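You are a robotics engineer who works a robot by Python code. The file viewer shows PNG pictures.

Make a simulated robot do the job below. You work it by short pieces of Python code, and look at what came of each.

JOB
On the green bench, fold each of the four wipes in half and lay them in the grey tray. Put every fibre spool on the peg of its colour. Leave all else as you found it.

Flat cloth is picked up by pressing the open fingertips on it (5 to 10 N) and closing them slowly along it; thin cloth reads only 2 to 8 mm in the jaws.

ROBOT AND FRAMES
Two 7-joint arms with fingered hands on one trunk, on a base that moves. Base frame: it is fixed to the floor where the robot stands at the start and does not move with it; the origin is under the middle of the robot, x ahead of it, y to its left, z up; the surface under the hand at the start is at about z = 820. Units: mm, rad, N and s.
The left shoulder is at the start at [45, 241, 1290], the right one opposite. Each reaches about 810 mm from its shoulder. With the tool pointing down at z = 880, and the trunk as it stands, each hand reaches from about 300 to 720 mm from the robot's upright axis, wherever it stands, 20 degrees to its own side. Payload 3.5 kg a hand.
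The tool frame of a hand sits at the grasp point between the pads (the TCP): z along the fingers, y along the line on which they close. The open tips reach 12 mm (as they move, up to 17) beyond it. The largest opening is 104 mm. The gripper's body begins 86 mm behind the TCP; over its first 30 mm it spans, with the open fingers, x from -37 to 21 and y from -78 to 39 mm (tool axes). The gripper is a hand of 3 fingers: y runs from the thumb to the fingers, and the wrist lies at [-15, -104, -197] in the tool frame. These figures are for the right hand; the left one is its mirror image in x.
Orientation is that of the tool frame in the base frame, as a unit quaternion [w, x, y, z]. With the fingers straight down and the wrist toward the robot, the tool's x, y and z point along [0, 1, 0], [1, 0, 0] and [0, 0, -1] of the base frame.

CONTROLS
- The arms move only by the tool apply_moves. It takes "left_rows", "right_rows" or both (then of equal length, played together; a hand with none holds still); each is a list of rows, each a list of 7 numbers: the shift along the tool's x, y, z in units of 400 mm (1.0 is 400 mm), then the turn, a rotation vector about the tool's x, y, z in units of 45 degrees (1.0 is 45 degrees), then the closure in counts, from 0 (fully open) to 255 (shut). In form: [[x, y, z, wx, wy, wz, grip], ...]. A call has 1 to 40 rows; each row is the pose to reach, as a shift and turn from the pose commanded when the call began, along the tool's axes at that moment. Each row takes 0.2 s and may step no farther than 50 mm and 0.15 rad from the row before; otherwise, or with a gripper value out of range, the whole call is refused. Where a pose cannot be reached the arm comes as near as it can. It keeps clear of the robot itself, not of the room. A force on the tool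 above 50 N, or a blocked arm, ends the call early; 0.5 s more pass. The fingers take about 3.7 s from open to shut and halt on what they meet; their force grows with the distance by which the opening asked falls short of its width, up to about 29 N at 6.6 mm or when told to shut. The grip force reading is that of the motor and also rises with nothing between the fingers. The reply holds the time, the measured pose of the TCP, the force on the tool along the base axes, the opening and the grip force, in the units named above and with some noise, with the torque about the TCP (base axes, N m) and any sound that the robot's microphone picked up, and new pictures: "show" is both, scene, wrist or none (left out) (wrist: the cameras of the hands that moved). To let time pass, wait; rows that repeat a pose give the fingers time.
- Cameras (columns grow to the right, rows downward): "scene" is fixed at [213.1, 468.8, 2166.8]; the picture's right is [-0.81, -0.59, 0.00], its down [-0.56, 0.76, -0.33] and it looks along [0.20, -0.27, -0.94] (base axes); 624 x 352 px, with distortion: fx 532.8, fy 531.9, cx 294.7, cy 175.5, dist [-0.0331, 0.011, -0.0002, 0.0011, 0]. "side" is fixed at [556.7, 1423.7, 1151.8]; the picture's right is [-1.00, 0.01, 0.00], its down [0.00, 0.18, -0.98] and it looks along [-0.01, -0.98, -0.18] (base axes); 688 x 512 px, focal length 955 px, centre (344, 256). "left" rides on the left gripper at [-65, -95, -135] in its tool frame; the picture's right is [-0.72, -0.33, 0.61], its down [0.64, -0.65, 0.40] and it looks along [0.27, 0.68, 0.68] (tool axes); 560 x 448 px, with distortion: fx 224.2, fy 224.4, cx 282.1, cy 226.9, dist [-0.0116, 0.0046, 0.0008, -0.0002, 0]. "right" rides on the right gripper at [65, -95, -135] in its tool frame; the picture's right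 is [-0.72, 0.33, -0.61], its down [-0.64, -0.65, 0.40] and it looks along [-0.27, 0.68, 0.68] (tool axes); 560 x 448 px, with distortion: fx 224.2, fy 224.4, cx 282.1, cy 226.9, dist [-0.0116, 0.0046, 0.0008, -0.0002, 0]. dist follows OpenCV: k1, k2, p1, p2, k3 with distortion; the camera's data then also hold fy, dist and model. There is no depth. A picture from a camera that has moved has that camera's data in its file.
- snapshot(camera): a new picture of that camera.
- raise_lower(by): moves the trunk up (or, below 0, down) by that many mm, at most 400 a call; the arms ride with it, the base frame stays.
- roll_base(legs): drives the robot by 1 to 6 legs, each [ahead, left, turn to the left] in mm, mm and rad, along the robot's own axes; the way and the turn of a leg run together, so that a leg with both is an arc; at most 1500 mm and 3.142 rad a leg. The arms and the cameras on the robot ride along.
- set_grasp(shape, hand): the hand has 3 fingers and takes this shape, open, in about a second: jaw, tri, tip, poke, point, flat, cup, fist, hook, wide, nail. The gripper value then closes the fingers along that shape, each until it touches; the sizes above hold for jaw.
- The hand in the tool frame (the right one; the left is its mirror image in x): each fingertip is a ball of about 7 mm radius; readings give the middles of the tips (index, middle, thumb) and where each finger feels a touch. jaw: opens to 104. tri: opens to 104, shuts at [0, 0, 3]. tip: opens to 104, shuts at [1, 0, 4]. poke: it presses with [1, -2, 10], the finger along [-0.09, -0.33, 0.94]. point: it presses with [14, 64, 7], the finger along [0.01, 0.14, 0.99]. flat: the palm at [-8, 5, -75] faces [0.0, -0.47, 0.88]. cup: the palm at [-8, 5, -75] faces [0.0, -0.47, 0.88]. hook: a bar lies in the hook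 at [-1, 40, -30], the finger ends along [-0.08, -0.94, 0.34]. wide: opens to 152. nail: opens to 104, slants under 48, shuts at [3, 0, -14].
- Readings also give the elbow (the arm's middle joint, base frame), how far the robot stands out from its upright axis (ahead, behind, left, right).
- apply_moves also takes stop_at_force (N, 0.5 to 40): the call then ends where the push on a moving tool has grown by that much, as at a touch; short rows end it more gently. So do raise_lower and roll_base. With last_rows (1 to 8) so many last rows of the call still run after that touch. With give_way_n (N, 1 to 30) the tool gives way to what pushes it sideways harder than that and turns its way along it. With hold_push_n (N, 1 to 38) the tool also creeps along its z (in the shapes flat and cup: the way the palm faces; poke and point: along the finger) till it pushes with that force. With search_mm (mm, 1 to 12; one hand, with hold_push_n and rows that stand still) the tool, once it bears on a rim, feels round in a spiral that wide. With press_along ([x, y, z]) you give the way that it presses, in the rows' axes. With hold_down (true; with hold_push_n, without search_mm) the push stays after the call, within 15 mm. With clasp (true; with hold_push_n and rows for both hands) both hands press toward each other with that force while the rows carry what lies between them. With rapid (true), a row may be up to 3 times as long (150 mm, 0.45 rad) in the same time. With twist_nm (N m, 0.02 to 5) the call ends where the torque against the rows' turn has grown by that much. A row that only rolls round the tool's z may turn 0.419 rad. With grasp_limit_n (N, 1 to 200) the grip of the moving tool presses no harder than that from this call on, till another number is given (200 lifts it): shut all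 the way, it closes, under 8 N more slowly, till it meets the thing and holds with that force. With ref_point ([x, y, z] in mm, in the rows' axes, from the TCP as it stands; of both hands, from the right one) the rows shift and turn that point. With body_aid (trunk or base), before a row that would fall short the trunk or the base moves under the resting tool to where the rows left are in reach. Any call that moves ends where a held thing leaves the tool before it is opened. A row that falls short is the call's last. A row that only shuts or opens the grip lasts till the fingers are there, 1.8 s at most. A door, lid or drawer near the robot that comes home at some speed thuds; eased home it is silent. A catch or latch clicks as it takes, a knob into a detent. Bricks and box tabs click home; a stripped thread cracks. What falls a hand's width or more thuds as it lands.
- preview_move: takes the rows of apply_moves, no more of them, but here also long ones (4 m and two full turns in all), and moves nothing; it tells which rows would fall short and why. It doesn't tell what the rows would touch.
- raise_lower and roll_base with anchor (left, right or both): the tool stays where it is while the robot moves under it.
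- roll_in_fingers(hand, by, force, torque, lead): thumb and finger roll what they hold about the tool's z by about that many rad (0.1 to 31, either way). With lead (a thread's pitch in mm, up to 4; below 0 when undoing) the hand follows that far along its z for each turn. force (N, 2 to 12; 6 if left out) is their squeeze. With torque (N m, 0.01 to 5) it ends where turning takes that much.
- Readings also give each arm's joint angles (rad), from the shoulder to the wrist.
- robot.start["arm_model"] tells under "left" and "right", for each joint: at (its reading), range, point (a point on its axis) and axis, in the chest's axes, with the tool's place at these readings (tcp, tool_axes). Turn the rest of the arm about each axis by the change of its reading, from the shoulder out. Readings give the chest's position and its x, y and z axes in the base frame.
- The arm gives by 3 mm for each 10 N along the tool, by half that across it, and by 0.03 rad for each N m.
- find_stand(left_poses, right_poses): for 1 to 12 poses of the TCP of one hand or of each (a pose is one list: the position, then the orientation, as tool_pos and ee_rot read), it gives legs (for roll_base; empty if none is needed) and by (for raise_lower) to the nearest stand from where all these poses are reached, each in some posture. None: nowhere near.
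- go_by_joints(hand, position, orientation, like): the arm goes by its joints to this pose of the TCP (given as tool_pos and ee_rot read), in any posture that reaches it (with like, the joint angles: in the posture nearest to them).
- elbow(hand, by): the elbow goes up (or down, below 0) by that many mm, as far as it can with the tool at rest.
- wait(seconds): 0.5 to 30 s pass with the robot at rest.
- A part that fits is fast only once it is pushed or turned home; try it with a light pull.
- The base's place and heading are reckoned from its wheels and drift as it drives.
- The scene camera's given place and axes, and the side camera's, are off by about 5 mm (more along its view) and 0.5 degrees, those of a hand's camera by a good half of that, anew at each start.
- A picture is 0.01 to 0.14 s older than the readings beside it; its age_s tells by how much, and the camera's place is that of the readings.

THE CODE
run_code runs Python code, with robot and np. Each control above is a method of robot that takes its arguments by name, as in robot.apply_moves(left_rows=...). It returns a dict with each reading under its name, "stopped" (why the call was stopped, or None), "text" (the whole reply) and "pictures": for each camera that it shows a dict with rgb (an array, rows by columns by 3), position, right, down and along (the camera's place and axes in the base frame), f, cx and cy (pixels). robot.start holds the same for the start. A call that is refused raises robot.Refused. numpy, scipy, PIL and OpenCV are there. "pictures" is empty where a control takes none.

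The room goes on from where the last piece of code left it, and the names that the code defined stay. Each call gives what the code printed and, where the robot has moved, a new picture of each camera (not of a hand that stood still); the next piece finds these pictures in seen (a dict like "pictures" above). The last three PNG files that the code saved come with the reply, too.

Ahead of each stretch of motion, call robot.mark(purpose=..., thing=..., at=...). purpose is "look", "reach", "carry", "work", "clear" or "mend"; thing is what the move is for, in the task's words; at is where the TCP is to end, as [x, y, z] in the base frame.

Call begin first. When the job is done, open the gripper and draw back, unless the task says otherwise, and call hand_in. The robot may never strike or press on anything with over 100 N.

Request:
begin()

```text
The code runs in /workdir/runs/start0.
clock: 0.0
left_tool_pos: [387.5, 132.8, 1030.7]
left_ee_rot: [0.0, 0.707, 0.707, 0.0]
left_contact_force: [0.0, 0.0, 0.0]
left_moment: [0.0, 0.0, 0.0]
left_opening: 103.7
left_grip_force: 0.1
left_shape: jaw
left_fingertips: [[-5.9, 58.6, 2.2], [10.9, 58.9, 3.7], [0.2, -59.1, 1.6]]
left_joint angles: [0.29, -0.026, -0.389, 2.407, -0.199, -2.009, 0.264]
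left_elbow: [136.0, 222.0, 1001.0]
right_tool_pos: [403.9, -189.3, 1029.0]
right_ee_rot: [-0.001, 0.706, 0.708, 0.001]
right_contact_force: [0.0, 0.0, 0.0]
right_moment: [0.0, 0.0, 0.0]
right_opening: 103.6
right_grip_force: 0.0
right_shape: jaw
right_fingertips: [[5.8, 57.9, 3.2], [-11.6, 59.1, 4.2], [0.3, -58.7, 2.1]]
right_joint angles: [0.546, 0.653, -0.595, 2.4, 0.429, -1.829, 0.885]
right_elbow: [180.0, -411.0, 1079.0]
trunk travel left (down, up): [-385.0, 369.0]
robot x, y, heading: [-1.0, 1.5, 0.006]
stands out: [480.0, 240.0, 300.0, 480.0]
chest position: [25.0, -0.0, 1290.9]
chest axes: [[0.9976, 0.0, -0.0696], [0.0, 1.0, 0.0], [0.0696, 0.0, 0.9976]]
at 0 s; pictures: scene, right, left, side
```

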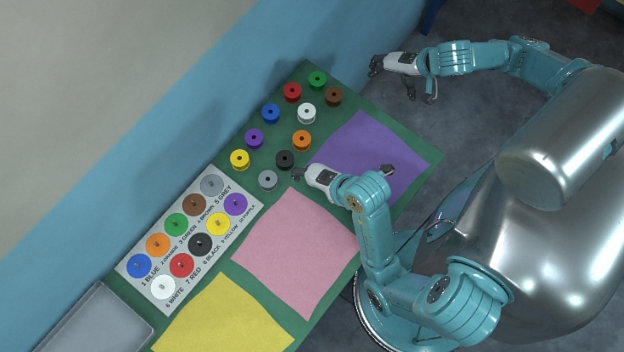

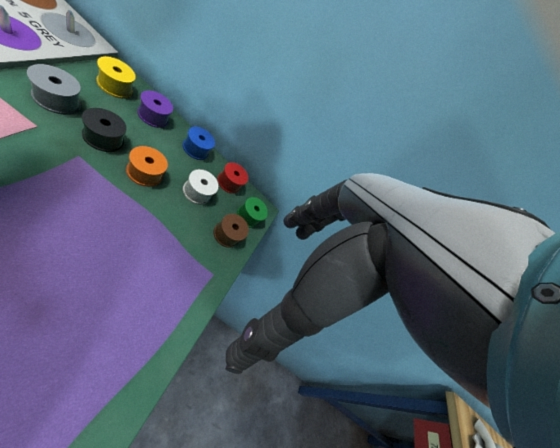

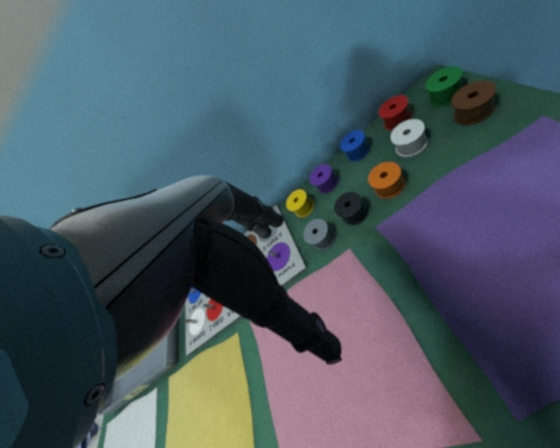

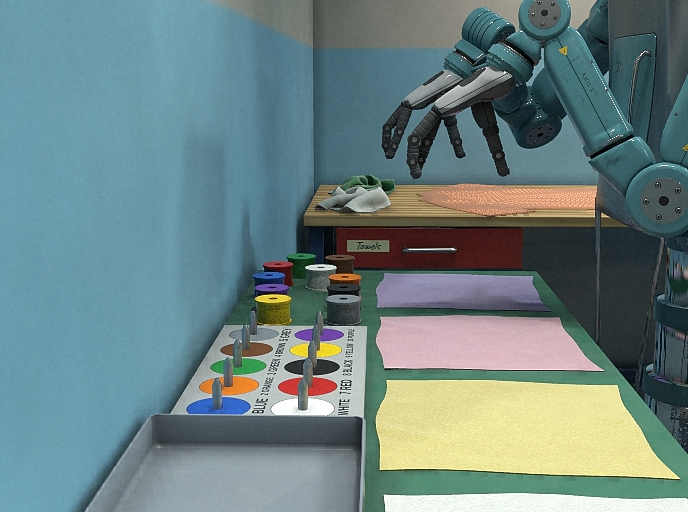

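```python
import numpy as np, cv2, json
from PIL import Image
S=robot.start
print(S.keys())
for k,v in S['pictures'].items():
    print(k,{a:(b if a!='rgb' else b.shape) for a,b in v.items()})
print(S['arm_model'])
def save(img,name,scale=2,box=None):
    if box is not None:
        img=img[box[1]:box[3],box[0]:box[2]]
    im=cv2.resize(img,None,fx=scale,fy=scale,interpolation=cv2.INTER_CUBIC)
    Image.fromarray(im).save(name)
save(S['pictures']['scene']['rgb'],'a.png',4,(40,40,460,352))
save(S['pictures']['side']['rgb'],'b.png',3,(80,230,688,512))
save(S['pictures']['left']['rgb'],'c.png',3)
```

```text
dict_keys(['stopped', 'text', 'clock', 'left_tool_pos', 'left_ee_rot', 'left_contact_force', 'left_moment', 'left_opening', 'left_grip_force', 'left_shape', 'left_fingertips', 'left_joint angles', 'left_elbow', 'right_tool_pos', 'right_ee_rot', 'right_contact_force', 'right_moment', 'right_opening', 'right_grip_force', 'right_shape', 'right_fingertips', 'right_joint angles', 'right_elbow', 'trunk travel left (down, up)', 'robot x, y, heading', 'stands out', 'chest position', 'chest axes', 'pictures', 'arm_model'])
scene {'position': array([ 213.1,  468.8, 2166.8]), 'right': array([-0.8055, -0.5925,  0.    ]), 'down': array([-0.5591,  0.76  , -0.3314]), 'along': array([ 0.1963, -0.2669, -0.9435]), 'f': 532.8, 'cx': 294.7, 'cy': 175.5, 'fy': 531.9, 'dist': array([-0.0331,  0.011 , -0.0002,  0.0011,  0.    ]), 'model': 'radial', 'age_s': 0.018, 'rgb': (352, 624, 3)}
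right {'position': array([ 308.6, -123.6, 1163.6]), 'right': array([ 0.328 , -0.7195,  0.6121]), 'down': array([-0.6513, -0.6416, -0.4051]), 'along': array([ 0.6842, -0.2658, -0.6791]), 'f': 224.2, 'cx': 282.1, 'cy': 226.9, 'fy': 224.4, 'dist': array([-0.0116,  0.0046,  0.0008, -0.0002,  0.    ]), 'model': 'radial', 'age_s': 0.033, 'rgb': (448, 560, 3)}
left {'position': array([ 293.3,   68.3, 1164.8]), 'right': array([-0.3255, -0.72  , -0.613 ]), 'down': array([-0.654 ,  0.6396, -0.404 ]), 'along': array([ 0.6828,  0.2694, -0.679 ]), 'f': 224.2, 'cx': 282.1, 'cy': 226.9, 'fy': 224.4, 'dist': array([-0.0116,  0.0046,  0.0008, -0.0002,  0.    ]), 'model': 'radial', 'age_s': 0.019, 'rgb': (448, 560, 3)}
side {'position': array([ 556.7, 1423.7, 1151.8]), 'right': array([-1.    ,  0.0087,  0.    ]), 'down': array([ 0.0016,  0.1826, -0.9832]), 'along': array([-0.0085, -0.9831, -0.1826]), 'f': 955.4, 'cx': 344.0, 'cy': 256.0, 'age_s': 0.036, 'rgb': (512, 688, 3)}
{'left': {'at': [0.28903, -0.02531, -0.38938, 2.40698, -0.19844, -2.00975, 0.26337], 'range': [[-1.15192, 2.96706], [-0.40143, 2.56563], [-2.56563, 2.56563], [0.03491, 2.51327], [-2.86234, 2.86234], [-2.00713, 2.00713], [-3.00197, 3.00197]], 'point': [[20.0, 173.5, 0.0], [20.0, 240.5, 0.0], [45.8, 238.2, -86.7], [131.3, 222.0, -281.2], [189.6, 192.4, -214.2], [261.8, 147.8, -44.9], [297.8, 147.8, -86.4]], 'axis': [[0.0, -1.0, 0.0], [0.9585, 0.0, 0.285], [-0.2849, 0.0253, 0.9582], [-0.3705, -0.9249, -0.0857], [-0.3811, 0.2355, -0.894], [-0.1963, -0.9656, -0.1707], [-0.6558, -0.0001, 0.7549]], 'slides': [False, False, False, False, False, False, False], 'tcp': [379.7, 132.7, -234.4], 'tool_axes': [[-0.0003, 1.0, -0.0001], [0.9976, 0.0003, 0.0695], [0.0695, -0.0001, -0.9976]]}, 'right': {'at': [0.54576, 0.6524, -0.59446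, 2.4, 0.429, -1.82858, 0.88575], 'range': [[-1.15192, 2.96706], [-0.40143, 2.56563], [-2.56563, 2.56563], [0.03491, 2.51327], [-2.86234, 2.86234], [-2.00713, 2.00713], [-3.00197, 3.00197]], 'point': [[20.0, -173.5, 0.0], [20.0, -240.5, 0.0], [57.3, -295.4, -61.5], [169.8, -410.8, -200.9], [222.7, -346.5, -158.1], [278.2, -204.9, -45.4], [314.3, -204.8, -86.9]], 'axis': [[0.0, -1.0, 0.0], [-0.8548, 0.0, -0.519], [0.4125, -0.6071, -0.6792], [0.2177, -0.6583, 0.7206], [0.2934, 0.7483, 0.595], [0.5852, -0.6327, 0.5072], [0.6561, 0.002, -0.7546]], 'slides': [False, False, False, False, False, False, False], 'tcp': [396.2, -189.3, -234.9], 'tool_axes': [[-0.0013, 1.0, 0.0015], [0.9976, 0.0011, 0.0699], [0.0699, 0.0016, -0.9976]]}}
at 0 s; pictures: a.png, b.png, c.png
```

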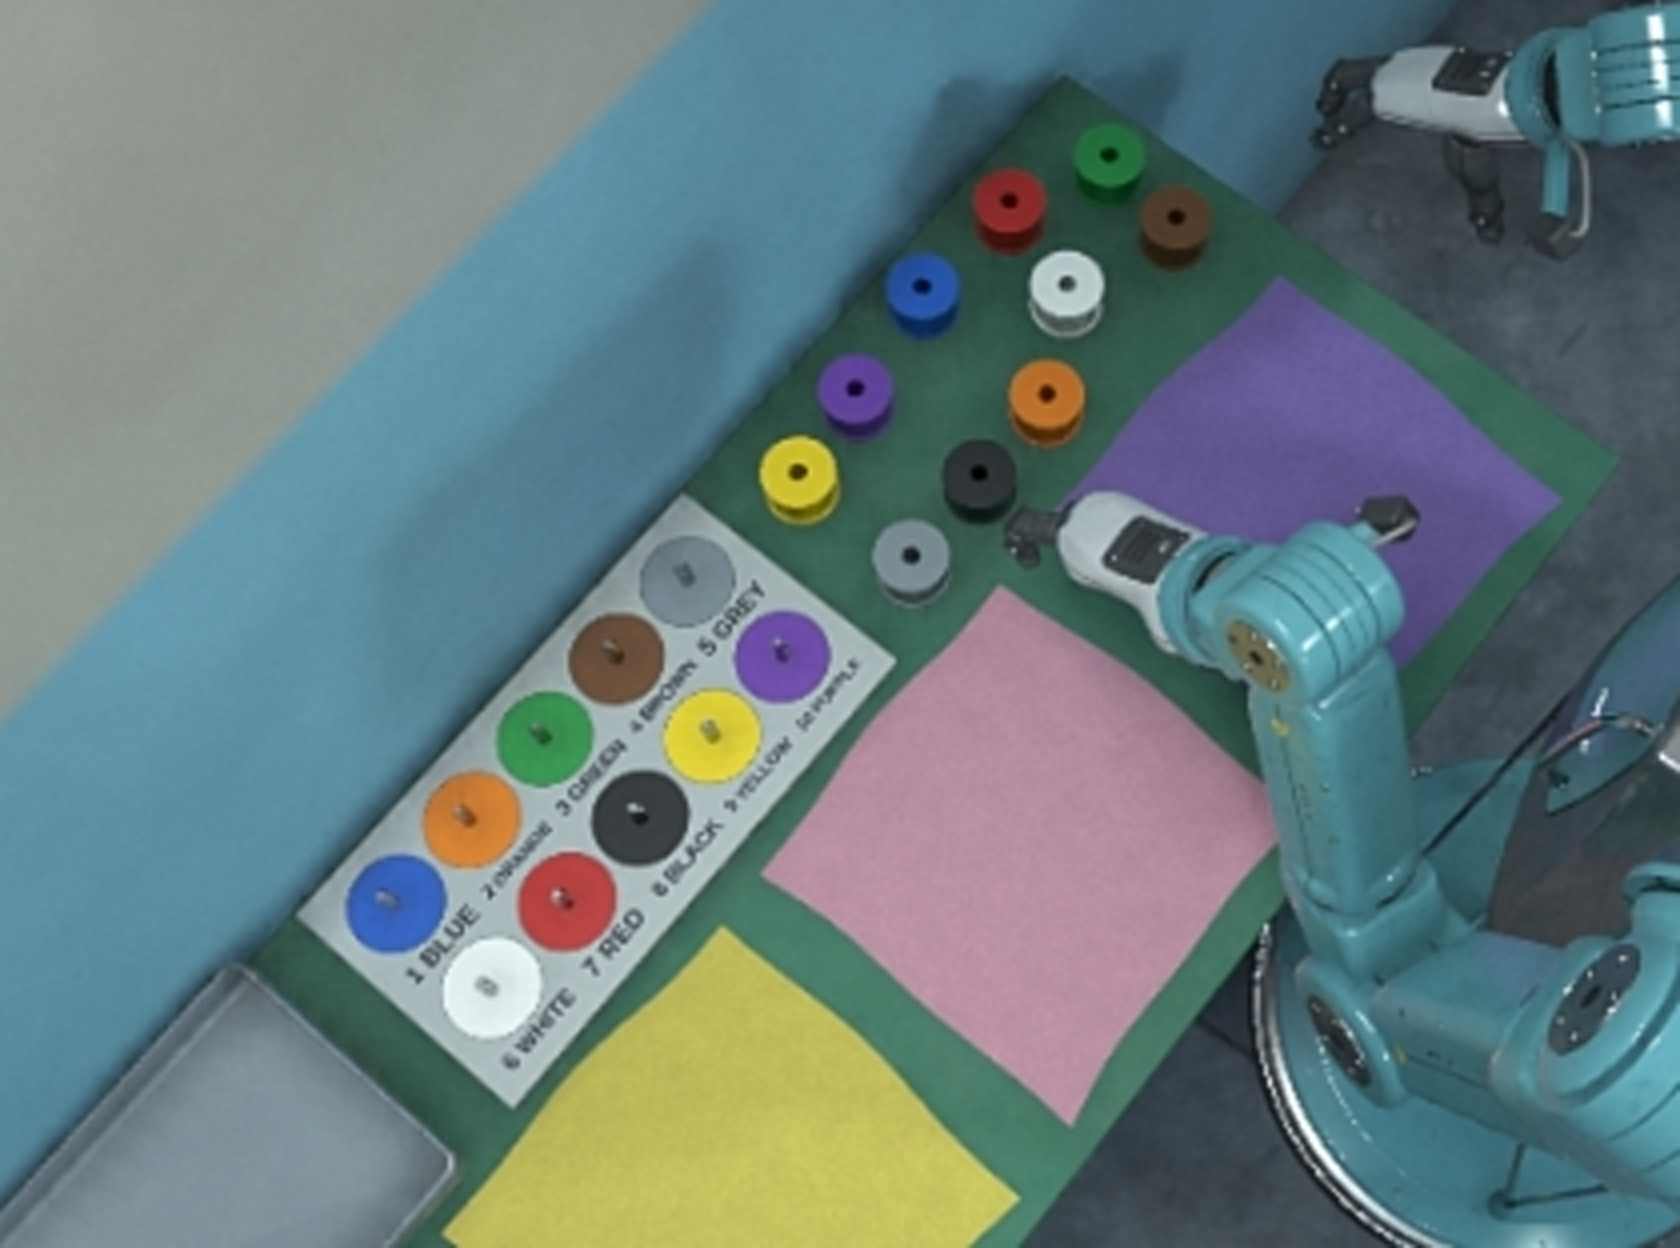

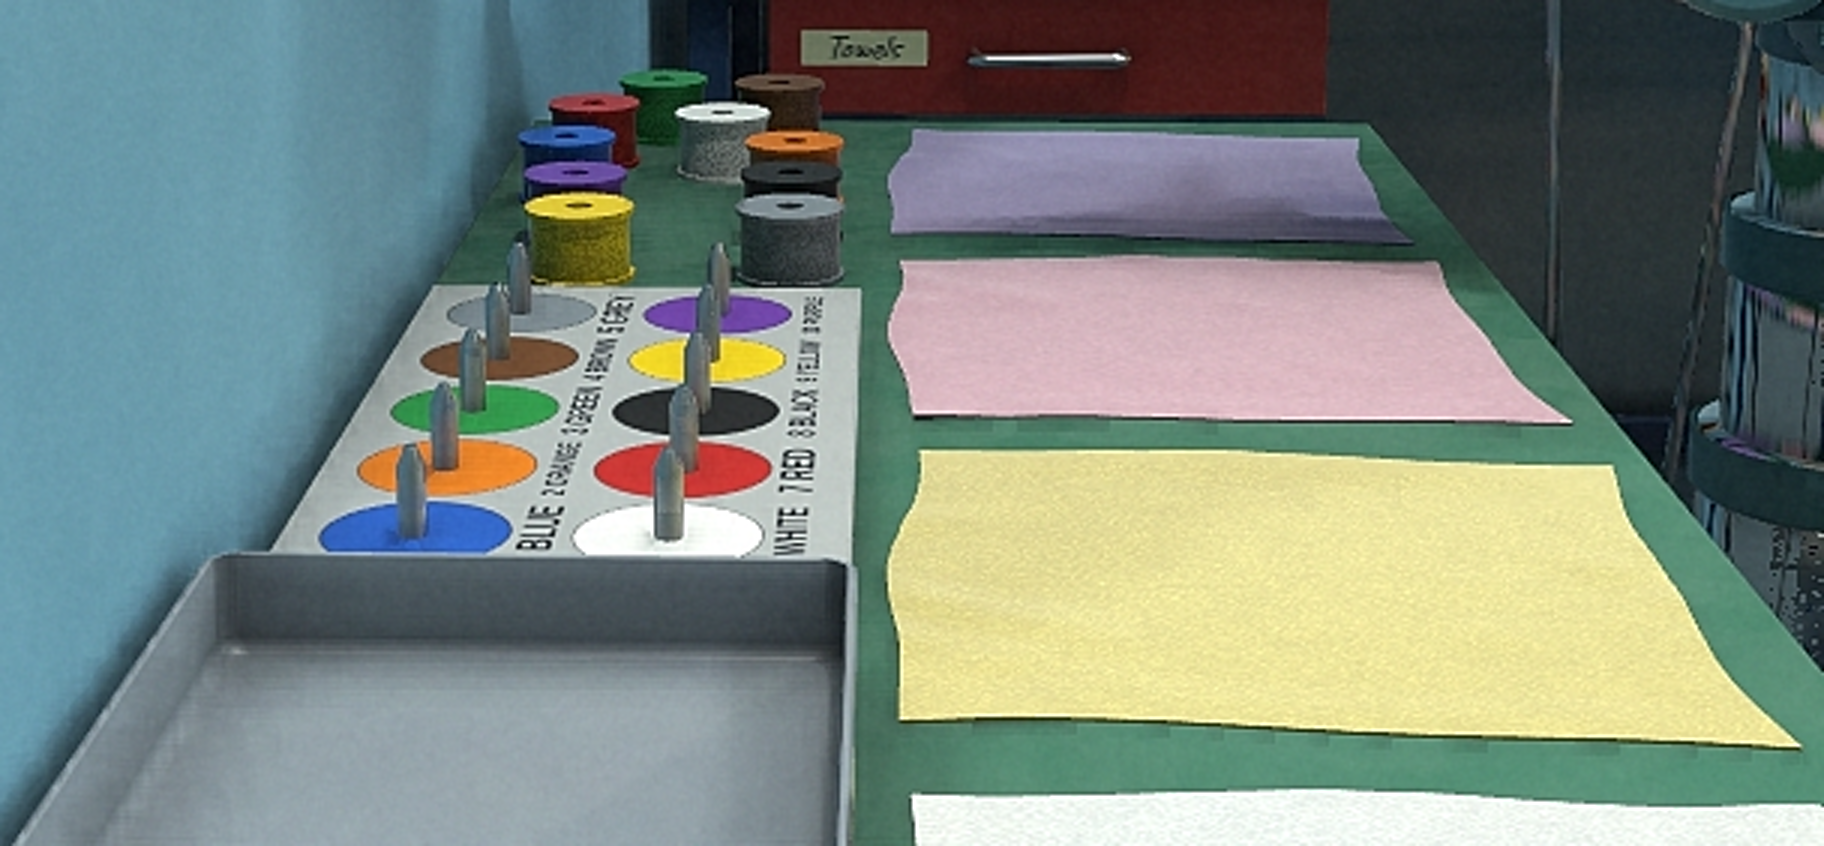

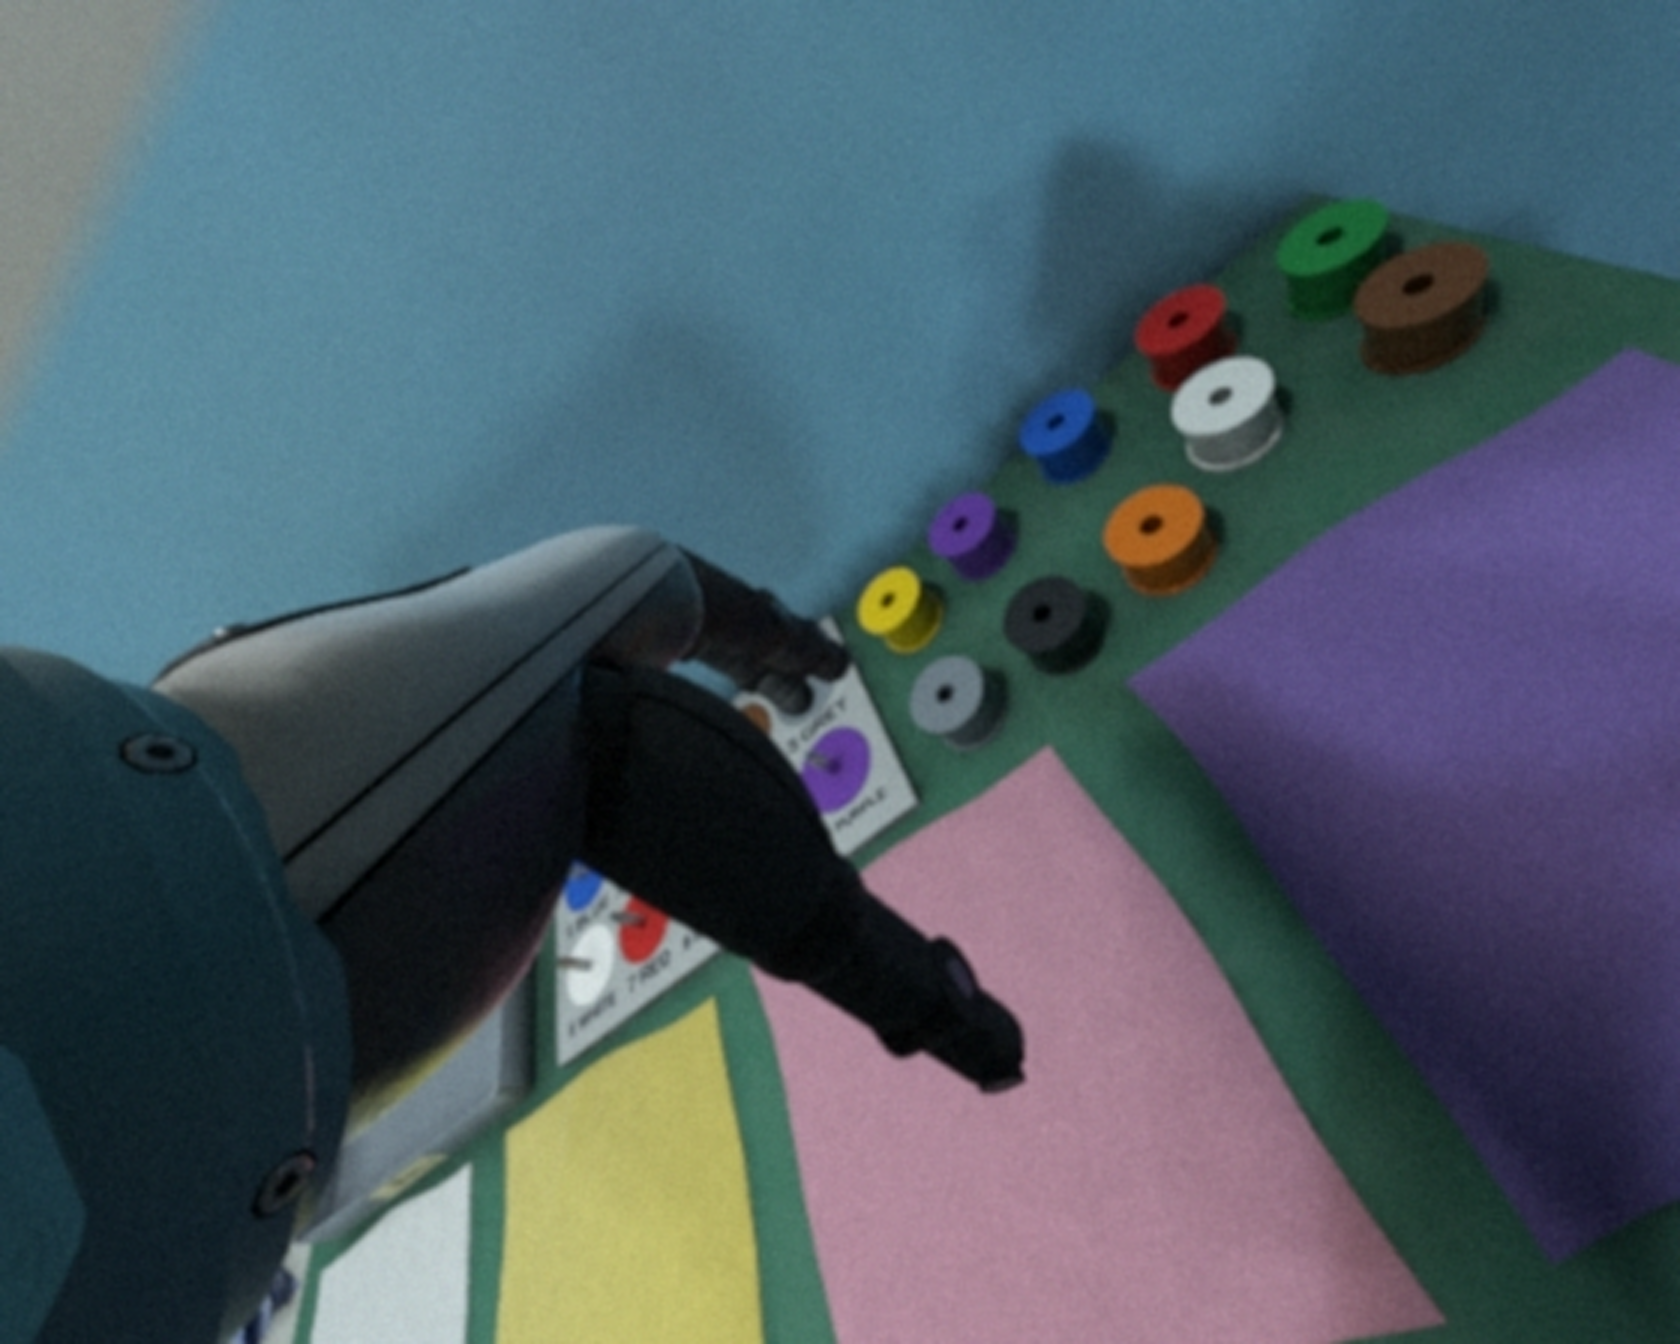

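```python
def K_of(c):
    return np.array([[c['f'],0,c['cx']],[0,c.get('fy',c['f']),c['cy']],[0,0,1.]])
def R_of(c):
    R=np.array([c['right'],c['down'],c['along']],float)
    U,_,Vt=np.linalg.svd(R); return U@Vt
def D_of(c): return np.array(c.get('dist',[0,0,0,0,0]),float)
def proj(c,P):
    P=np.atleast_2d(np.array(P,float))
    q=(P-c['position'])@R_of(c).T
    x=q[:,0]/q[:,2]; y=q[:,1]/q[:,2]
    k1,k2,p1,p2,k3=D_of(c)
    r2=x*x+y*y; f=1+k1*r2+k2*r2*r2+k3*r2**3
    xd=x*f+2*p1*x*y+p2*(r2+2*x*x); yd=y*f+p1*(r2+2*y*y)+2*p2*x*y
    out=np.stack([c['f']*xd+c['cx'],c.get('fy',c['f'])*yd+c['cy']],1)
    out[q[:,2]<1]=-1e4
    return out
def ray(c,uv):
    uv=np.array(uv,float).reshape(-1,1,2)
    n=cv2.undistortPointsIter(uv,K_of(c),D_of(c),None,None,(cv2.TERM_CRITERIA_COUNT|cv2.TERM_CRITERIA_EPS,50,1e-9)).reshape(-1,2)
    d=np.c_[n,np.ones(len(n))]@R_of(c)
    return d/np.linalg.norm(d,axis=1)[:,None]
def onz(c,uv,z):
    d=ray(c,uv); t=(z-c['position'][2])/d[:,2]
    return c['position']+d*t[:,None]
def tri(obs):
    A=np.zeros((3,3));b=np.zeros(3)
    for c,uv in obs:
        d=ray(c,uv)[0]; M=np.eye(3)-np.outer(d,d); A+=M; b+=M@c['position']
    P=np.linalg.solve(A,b)
    return P,[np.round(proj(c,P)[0]-uv,2) for c,uv in obs]
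def snap(cam,n=1):
    acc=None
    for i in range(n):
        r=robot.snapshot(camera=cam); c=r['pictures'][cam]
        acc=c['rgb'].astype(float) if acc is None else acc+c['rgb']
    c=dict(c); c['rgb']=np.clip(acc/n,0,255).round().astype(np.uint8); return c
def top(c,z,xr,yr,s=1.0,grid=50,name=None):
    # picture: up = +x, right = -y
    xs=np.arange(xr[1],xr[0],-1/s); ys=np.arange(yr[1],yr[0],-1/s)
    X,Y=np.meshgrid(xs,ys,indexing='ij')
    uv=proj(c,np.c_[X.ravel(),Y.ravel(),np.full(X.size,z)]).astype(np.float32)
    im=cv2.remap(c['rgb'],uv[:,0].reshape(X.shape),uv[:,1].reshape(X.shape),cv2.INTER_CUBIC)
    raw=im.copy()
    if grid:
        ov=im.copy()
        for x in np.arange(np.ceil(xr[0]/grid)*grid,xr[1],grid):
            v=int(round((xr[1]-x)*s)); cv2.line(ov,(0,v),(im.shape[1],v),(255,255,255),1)
        for y in np.arange(np.ceil(yr[0]/grid)*grid,yr[1],grid):
            u=int(round((yr[1]-y)*s)); cv2.line(ov,(u,0),(u,im.shape[0]),(255,255,255),1)
        im=cv2.addWeighted(ov,0.3,im,0.7,0)
        for x in np.arange(np.ceil(xr[0]/grid)*grid,xr[1],grid):
            v=int(round((xr[1]-x)*s)); cv2.putText(im,str(int(x)),(2,v-2),0,0.45,(255,60,60),1)
        for y in np.arange(np.ceil(yr[0]/grid)*grid,yr[1],grid):
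            u=int(round((yr[1]-y)*s)); cv2.putText(im,str(int(y)),(u+2,12),0,0.45,(255,60,60),1)
    if name: Image.fromarray(im).save(name)
    return raw
C0={k:snap(k,6) for k in ['scene','side','left','right']}
for k in C0: print(k,C0[k]['position'],C0[k]['along'])
top(C0['scene'],820,(150,750),(-250,1000),1.4,name='a.png')
top(C0['side'],820,(150,750),(-250,1000),1.4,name='b.png')
top(C0['left'],820,(150,750),(-250,1400),1.1,name='c.png');
```

```text
scene [ 213.1  468.8 2166.8] [ 0.1963 -0.2669 -0.9435]
side [ 556.7 1423.7 1151.8] [-0.0085 -0.9831 -0.1826]
left [ 293.3   68.3 1164.8] [ 0.6828  0.2694 -0.679 ]
right [ 308.6 -123.6 1163.6] [ 0.6842 -0.2658 -0.6791]
at 0 s; pictures: a.png, b.png, c.png
```

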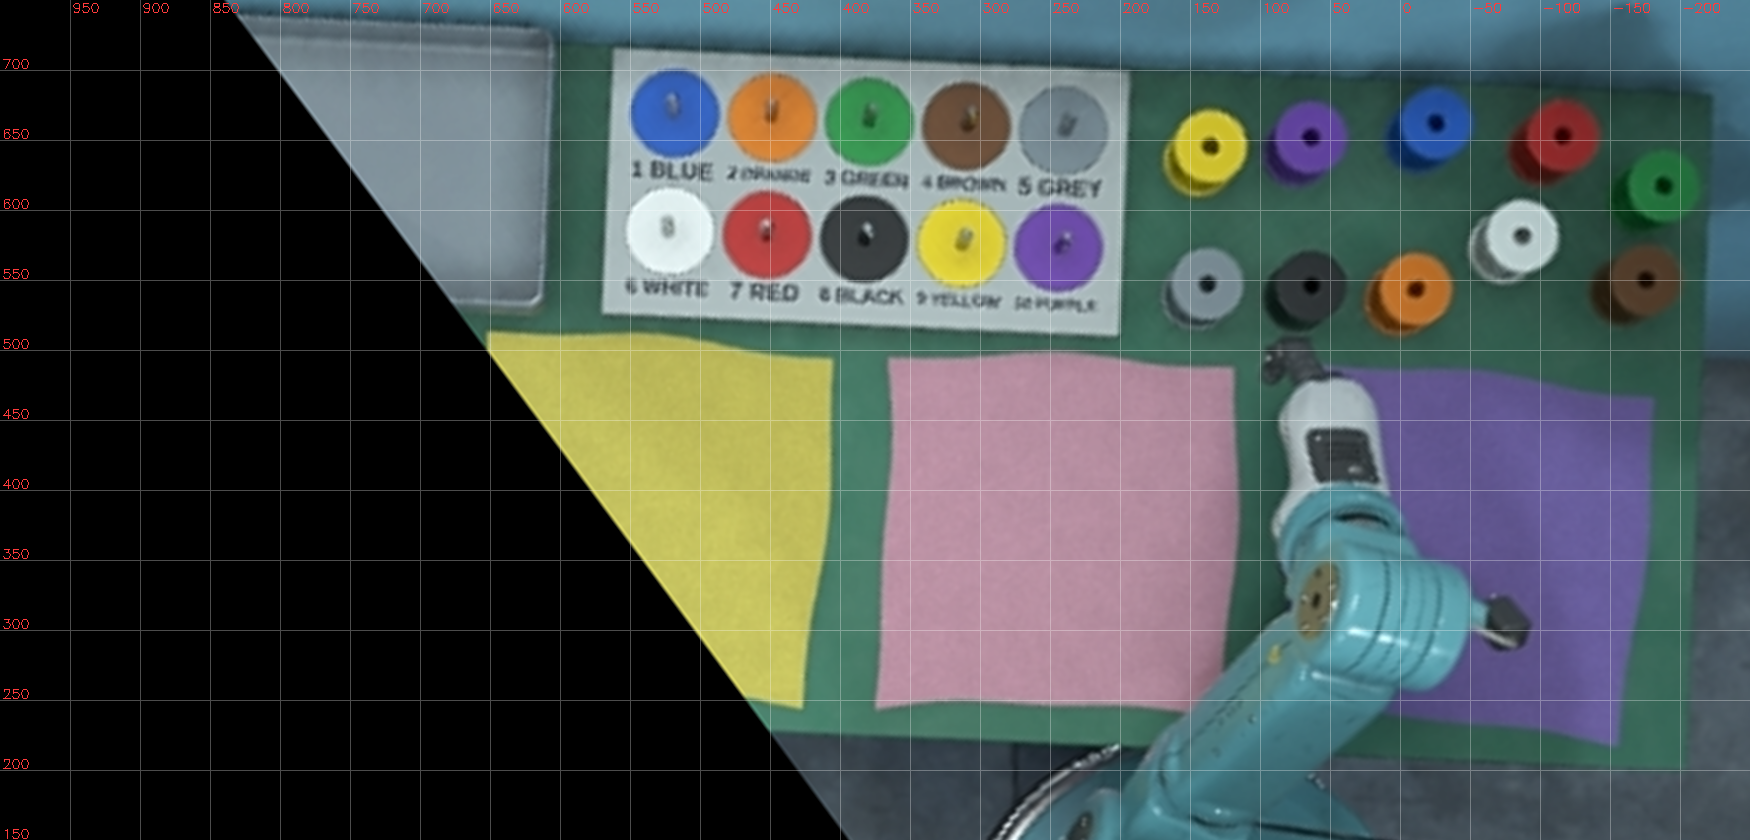

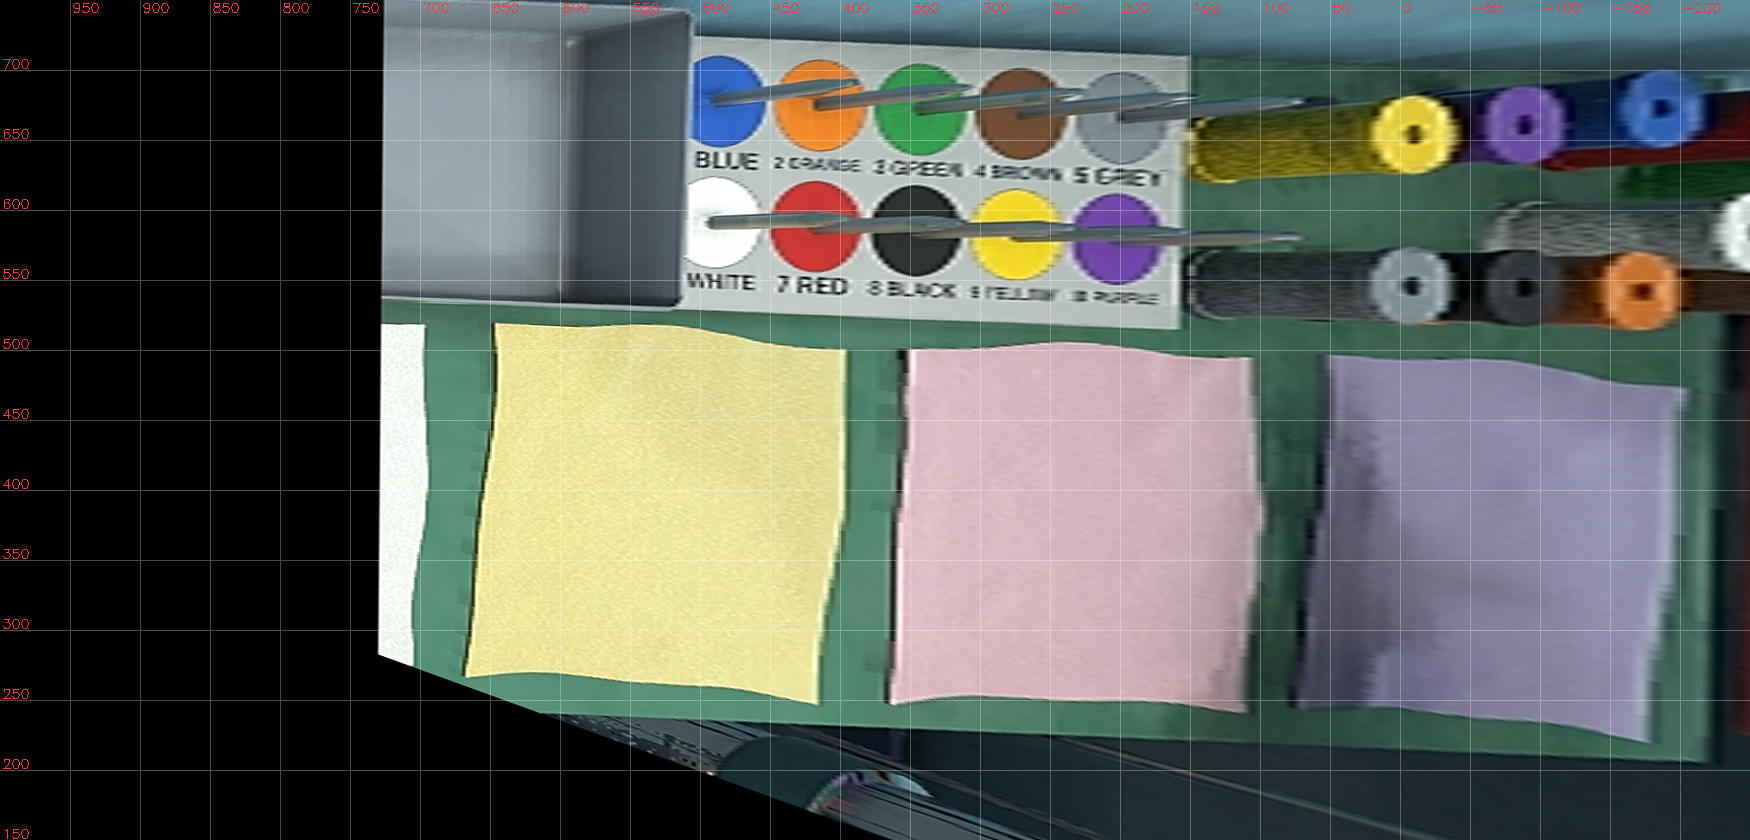

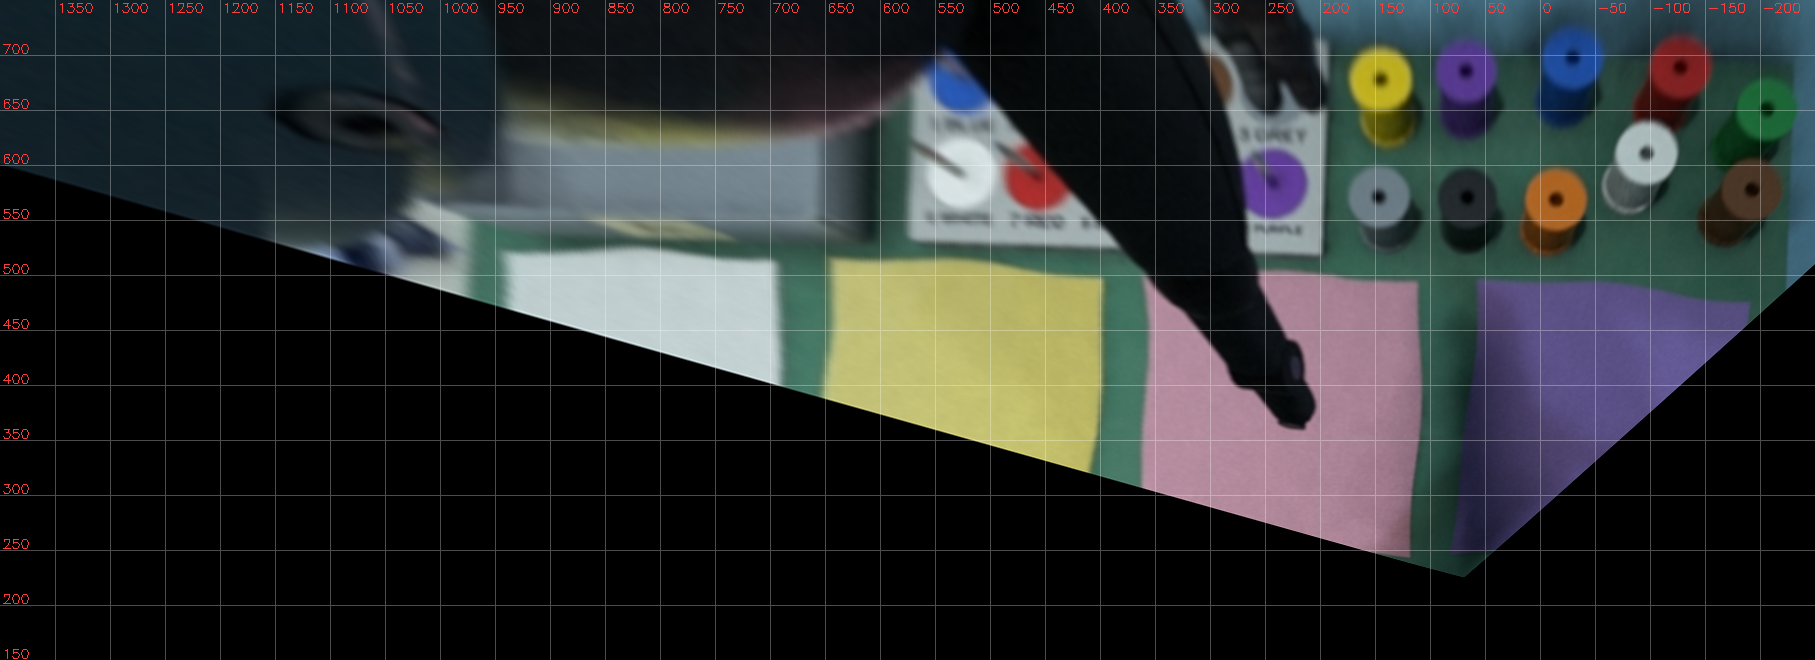

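```python
def gridimg(c,box,scale,name,step=10):
    img=c['rgb'][box[1]:box[3],box[0]:box[2]]
    im=cv2.resize(img,None,fx=scale,fy=scale,interpolation=cv2.INTER_CUBIC)
    ov=im.copy()
    for u in range((box[0]//step+1)*step,box[2],step):
        x=int((u-box[0]+0.5)*scale); cv2.line(ov,(x,0),(x,im.shape[0]),(255,255,255),1)
    for v in range((box[1]//step+1)*step,box[3],step):
        y=int((v-box[1]+0.5)*scale); cv2.line(ov,(0,y),(im.shape[1],y),(255,255,255),1)
    im=cv2.addWeighted(ov,0.2,im,0.8,0)
    for u in range((box[0]//step+1)*step,box[2],step):
        if u%(2*step)==0: cv2.putText(im,str(u),(int((u-box[0]+0.5)*scale)-12,12),0,0.4,(255,60,60),1)
    for v in range((box[1]//step+1)*step,box[3],step):
        if v%(2*step)==0: cv2.putText(im,str(v),(2,int((v-box[1]+0.5)*scale)+4),0,0.4,(255,60,60),1)
    Image.fromarray(im).save(name)
def hole(c,uv,r=4):
    # darkness centroid round uv
    g=cv2.resize(c['rgb'].astype(np.float32).max(2),None,fx=4,fy=4,interpolation=cv2.INTER_CUBIC)
    u,v=uv
    for it in range(4):
        U,V=np.meshgrid(np.arange(int((u-r)*4),int((u+r+1)*4)),np.arange(int((v-r)*4),int((v+r+1)*4)))
        uu=(U+0.5)/4-0.5; vv=(V+0.5)/4-0.5
        m=(uu-u)**2+(vv-v)**2<r*r
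        p=g[V,U]; hi=np.percentile(p[m],75); lo=p[m].min()
        w=np.clip((hi+lo)/2+0.15*(hi-lo)-p,0,None)*m
        u=(w*uu).sum()/w.sum(); v=(w*vv).sum()/w.sum()
    return np.array([u,v])
sp_scene=dict(green=(1110,155),brown=(1176,217),red=(1010,201),white=(1067,284),blue=(922,286),orange=(1047,393),purple=(856,388),black=(979,473),yellow=(798,471),grey=(911,555))
sp_scene={k:hole(C0['scene'],(40+v[0]/4-0.4,40+v[1]/4-0.4),4) for k,v in sp_scene.items()}
sp_left=dict(green=(1329,236),brown=(1417,285),red=(1178,319),white=(1220,397),blue=(1056,423),orange=(1151,525),purple=(960,524),black=(1042,612),yellow=(888,600),grey=(945,693))
sp_left={k:hole(C0['left'],(v[0]/3-0.33,v[1]/3-0.33),6) for k,v in sp_left.items()}
sp_side=dict(green=(663,78),brown=(781,82),red=(594,102),white=(722,111),blue=(567,135),orange=(794,141),purple=(575,172),black=(792,173),yellow=(579,206),grey=(790,206))
sp_side={k:np.array((80+v[0]/3-0.33,230+v[1]/3-0.33)) for k,v in sp_side.items()}
sp_right={}
for k in sp_scene:
    P,e=tri([(C0['scene'],sp_scene[k]),(C0['left'],sp_left[k]),(C0['side'],sp_side[k])])
    sp_right[k]=hole(C0['right'],proj(C0['right'],P)[0],6)
    P2,e2=tri([(C0['left'],sp_left[k]),(C0['right'],sp_right[k])])
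    print(k,P.round(1),e,'| LR',P2.round(1),e2)
gridimg(C0['right'],(0,0,300,448),4,'a.png')
gridimg(C0['left'],(0,300,280,448),6,'b.png')
top(C0['scene'],0,(-900,700),(-1000,1300),0.6,grid=100,name='c.png');
```

```text
green [ 612.2 -174.2  855.3] [array([-0.84, -1.8 ]), array([-0.95,  2.16]), array([2.52, 0.22])] | LR [ 615.7 -179.6  852.4] [array([0.59, 0.55]), array([ 0.42, -0.54])]
brown [ 546.1 -161.6  855.7] [array([-0.73, -1.74]), array([-1.03,  2.54]), array([ 2.13, -0.03])] | LR [ 548.5 -166.8  853.1] [array([0.96, 0.73]), array([ 0.59, -0.81])]
red [ 647.3 -104.1  854.8] [array([-0.79, -1.86]), array([-0.76,  1.8 ]), array([2.56, 0.44])] | LR [ 649.1 -107.7  853.9] [array([0.35, 0.36]), array([ 0.29, -0.37])]
white [577.4 -76.4 854.9] [array([-0.66, -1.94]), array([-1.12,  1.82]), array([2.59, 0.57])] | LR [576.7 -79.2 855.5] [array([0.56, 0.51]), array([ 0.45, -0.57])]
blue [656.2 -16.6 854.1] [array([-0.7 , -1.95]), array([-0.73,  1.56]), array([2.54, 0.71])] | LR [653.8 -18.8 857. ] [array([0.25, 0.25]), array([ 0.22, -0.29])]
orange [540.2  -2.9 853.8] [array([-0.64, -2.03]), array([-0.92,  1.88]), array([2.37, 0.59])] | LR [537.   -4.9 858. ] [array([0.6 , 0.55]), array([ 0.55, -0.67])]
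purple [646.4  70.5 853.4] [array([-0.72, -1.98]), array([-0.71,  1.26]), array([2.63, 1.07])] | LR [641.   67.8 858.6] [array([0.18, 0.18]), array([ 0.17, -0.23])]
black [542.6  69.6 853. ] [array([-0.49, -1.99]), array([-0.82,  1.76]), array([1.99, 0.75])] | LR [537.3  66.7 860.1] [array([0.43, 0.42]), array([ 0.47, -0.54])]
yellow [640.3 140.4 852.6] [array([-0.75, -1.95]), array([-0.62,  1.15]), array([2.57, 1.19])] | LR [632.1 136.1 860.7] [array([0.11, 0.11]), array([ 0.11, -0.15])]
grey [543.8 142.2 852.8] [array([-0.57, -2.01]), array([-0.87,  1.34]), array([2.32, 1.23])] | LR [536.4 137.3 862. ] [array([0.31, 0.31]), array([ 0.39, -0.43])]
at 0 s; pictures: a.png, b.png, c.png
```

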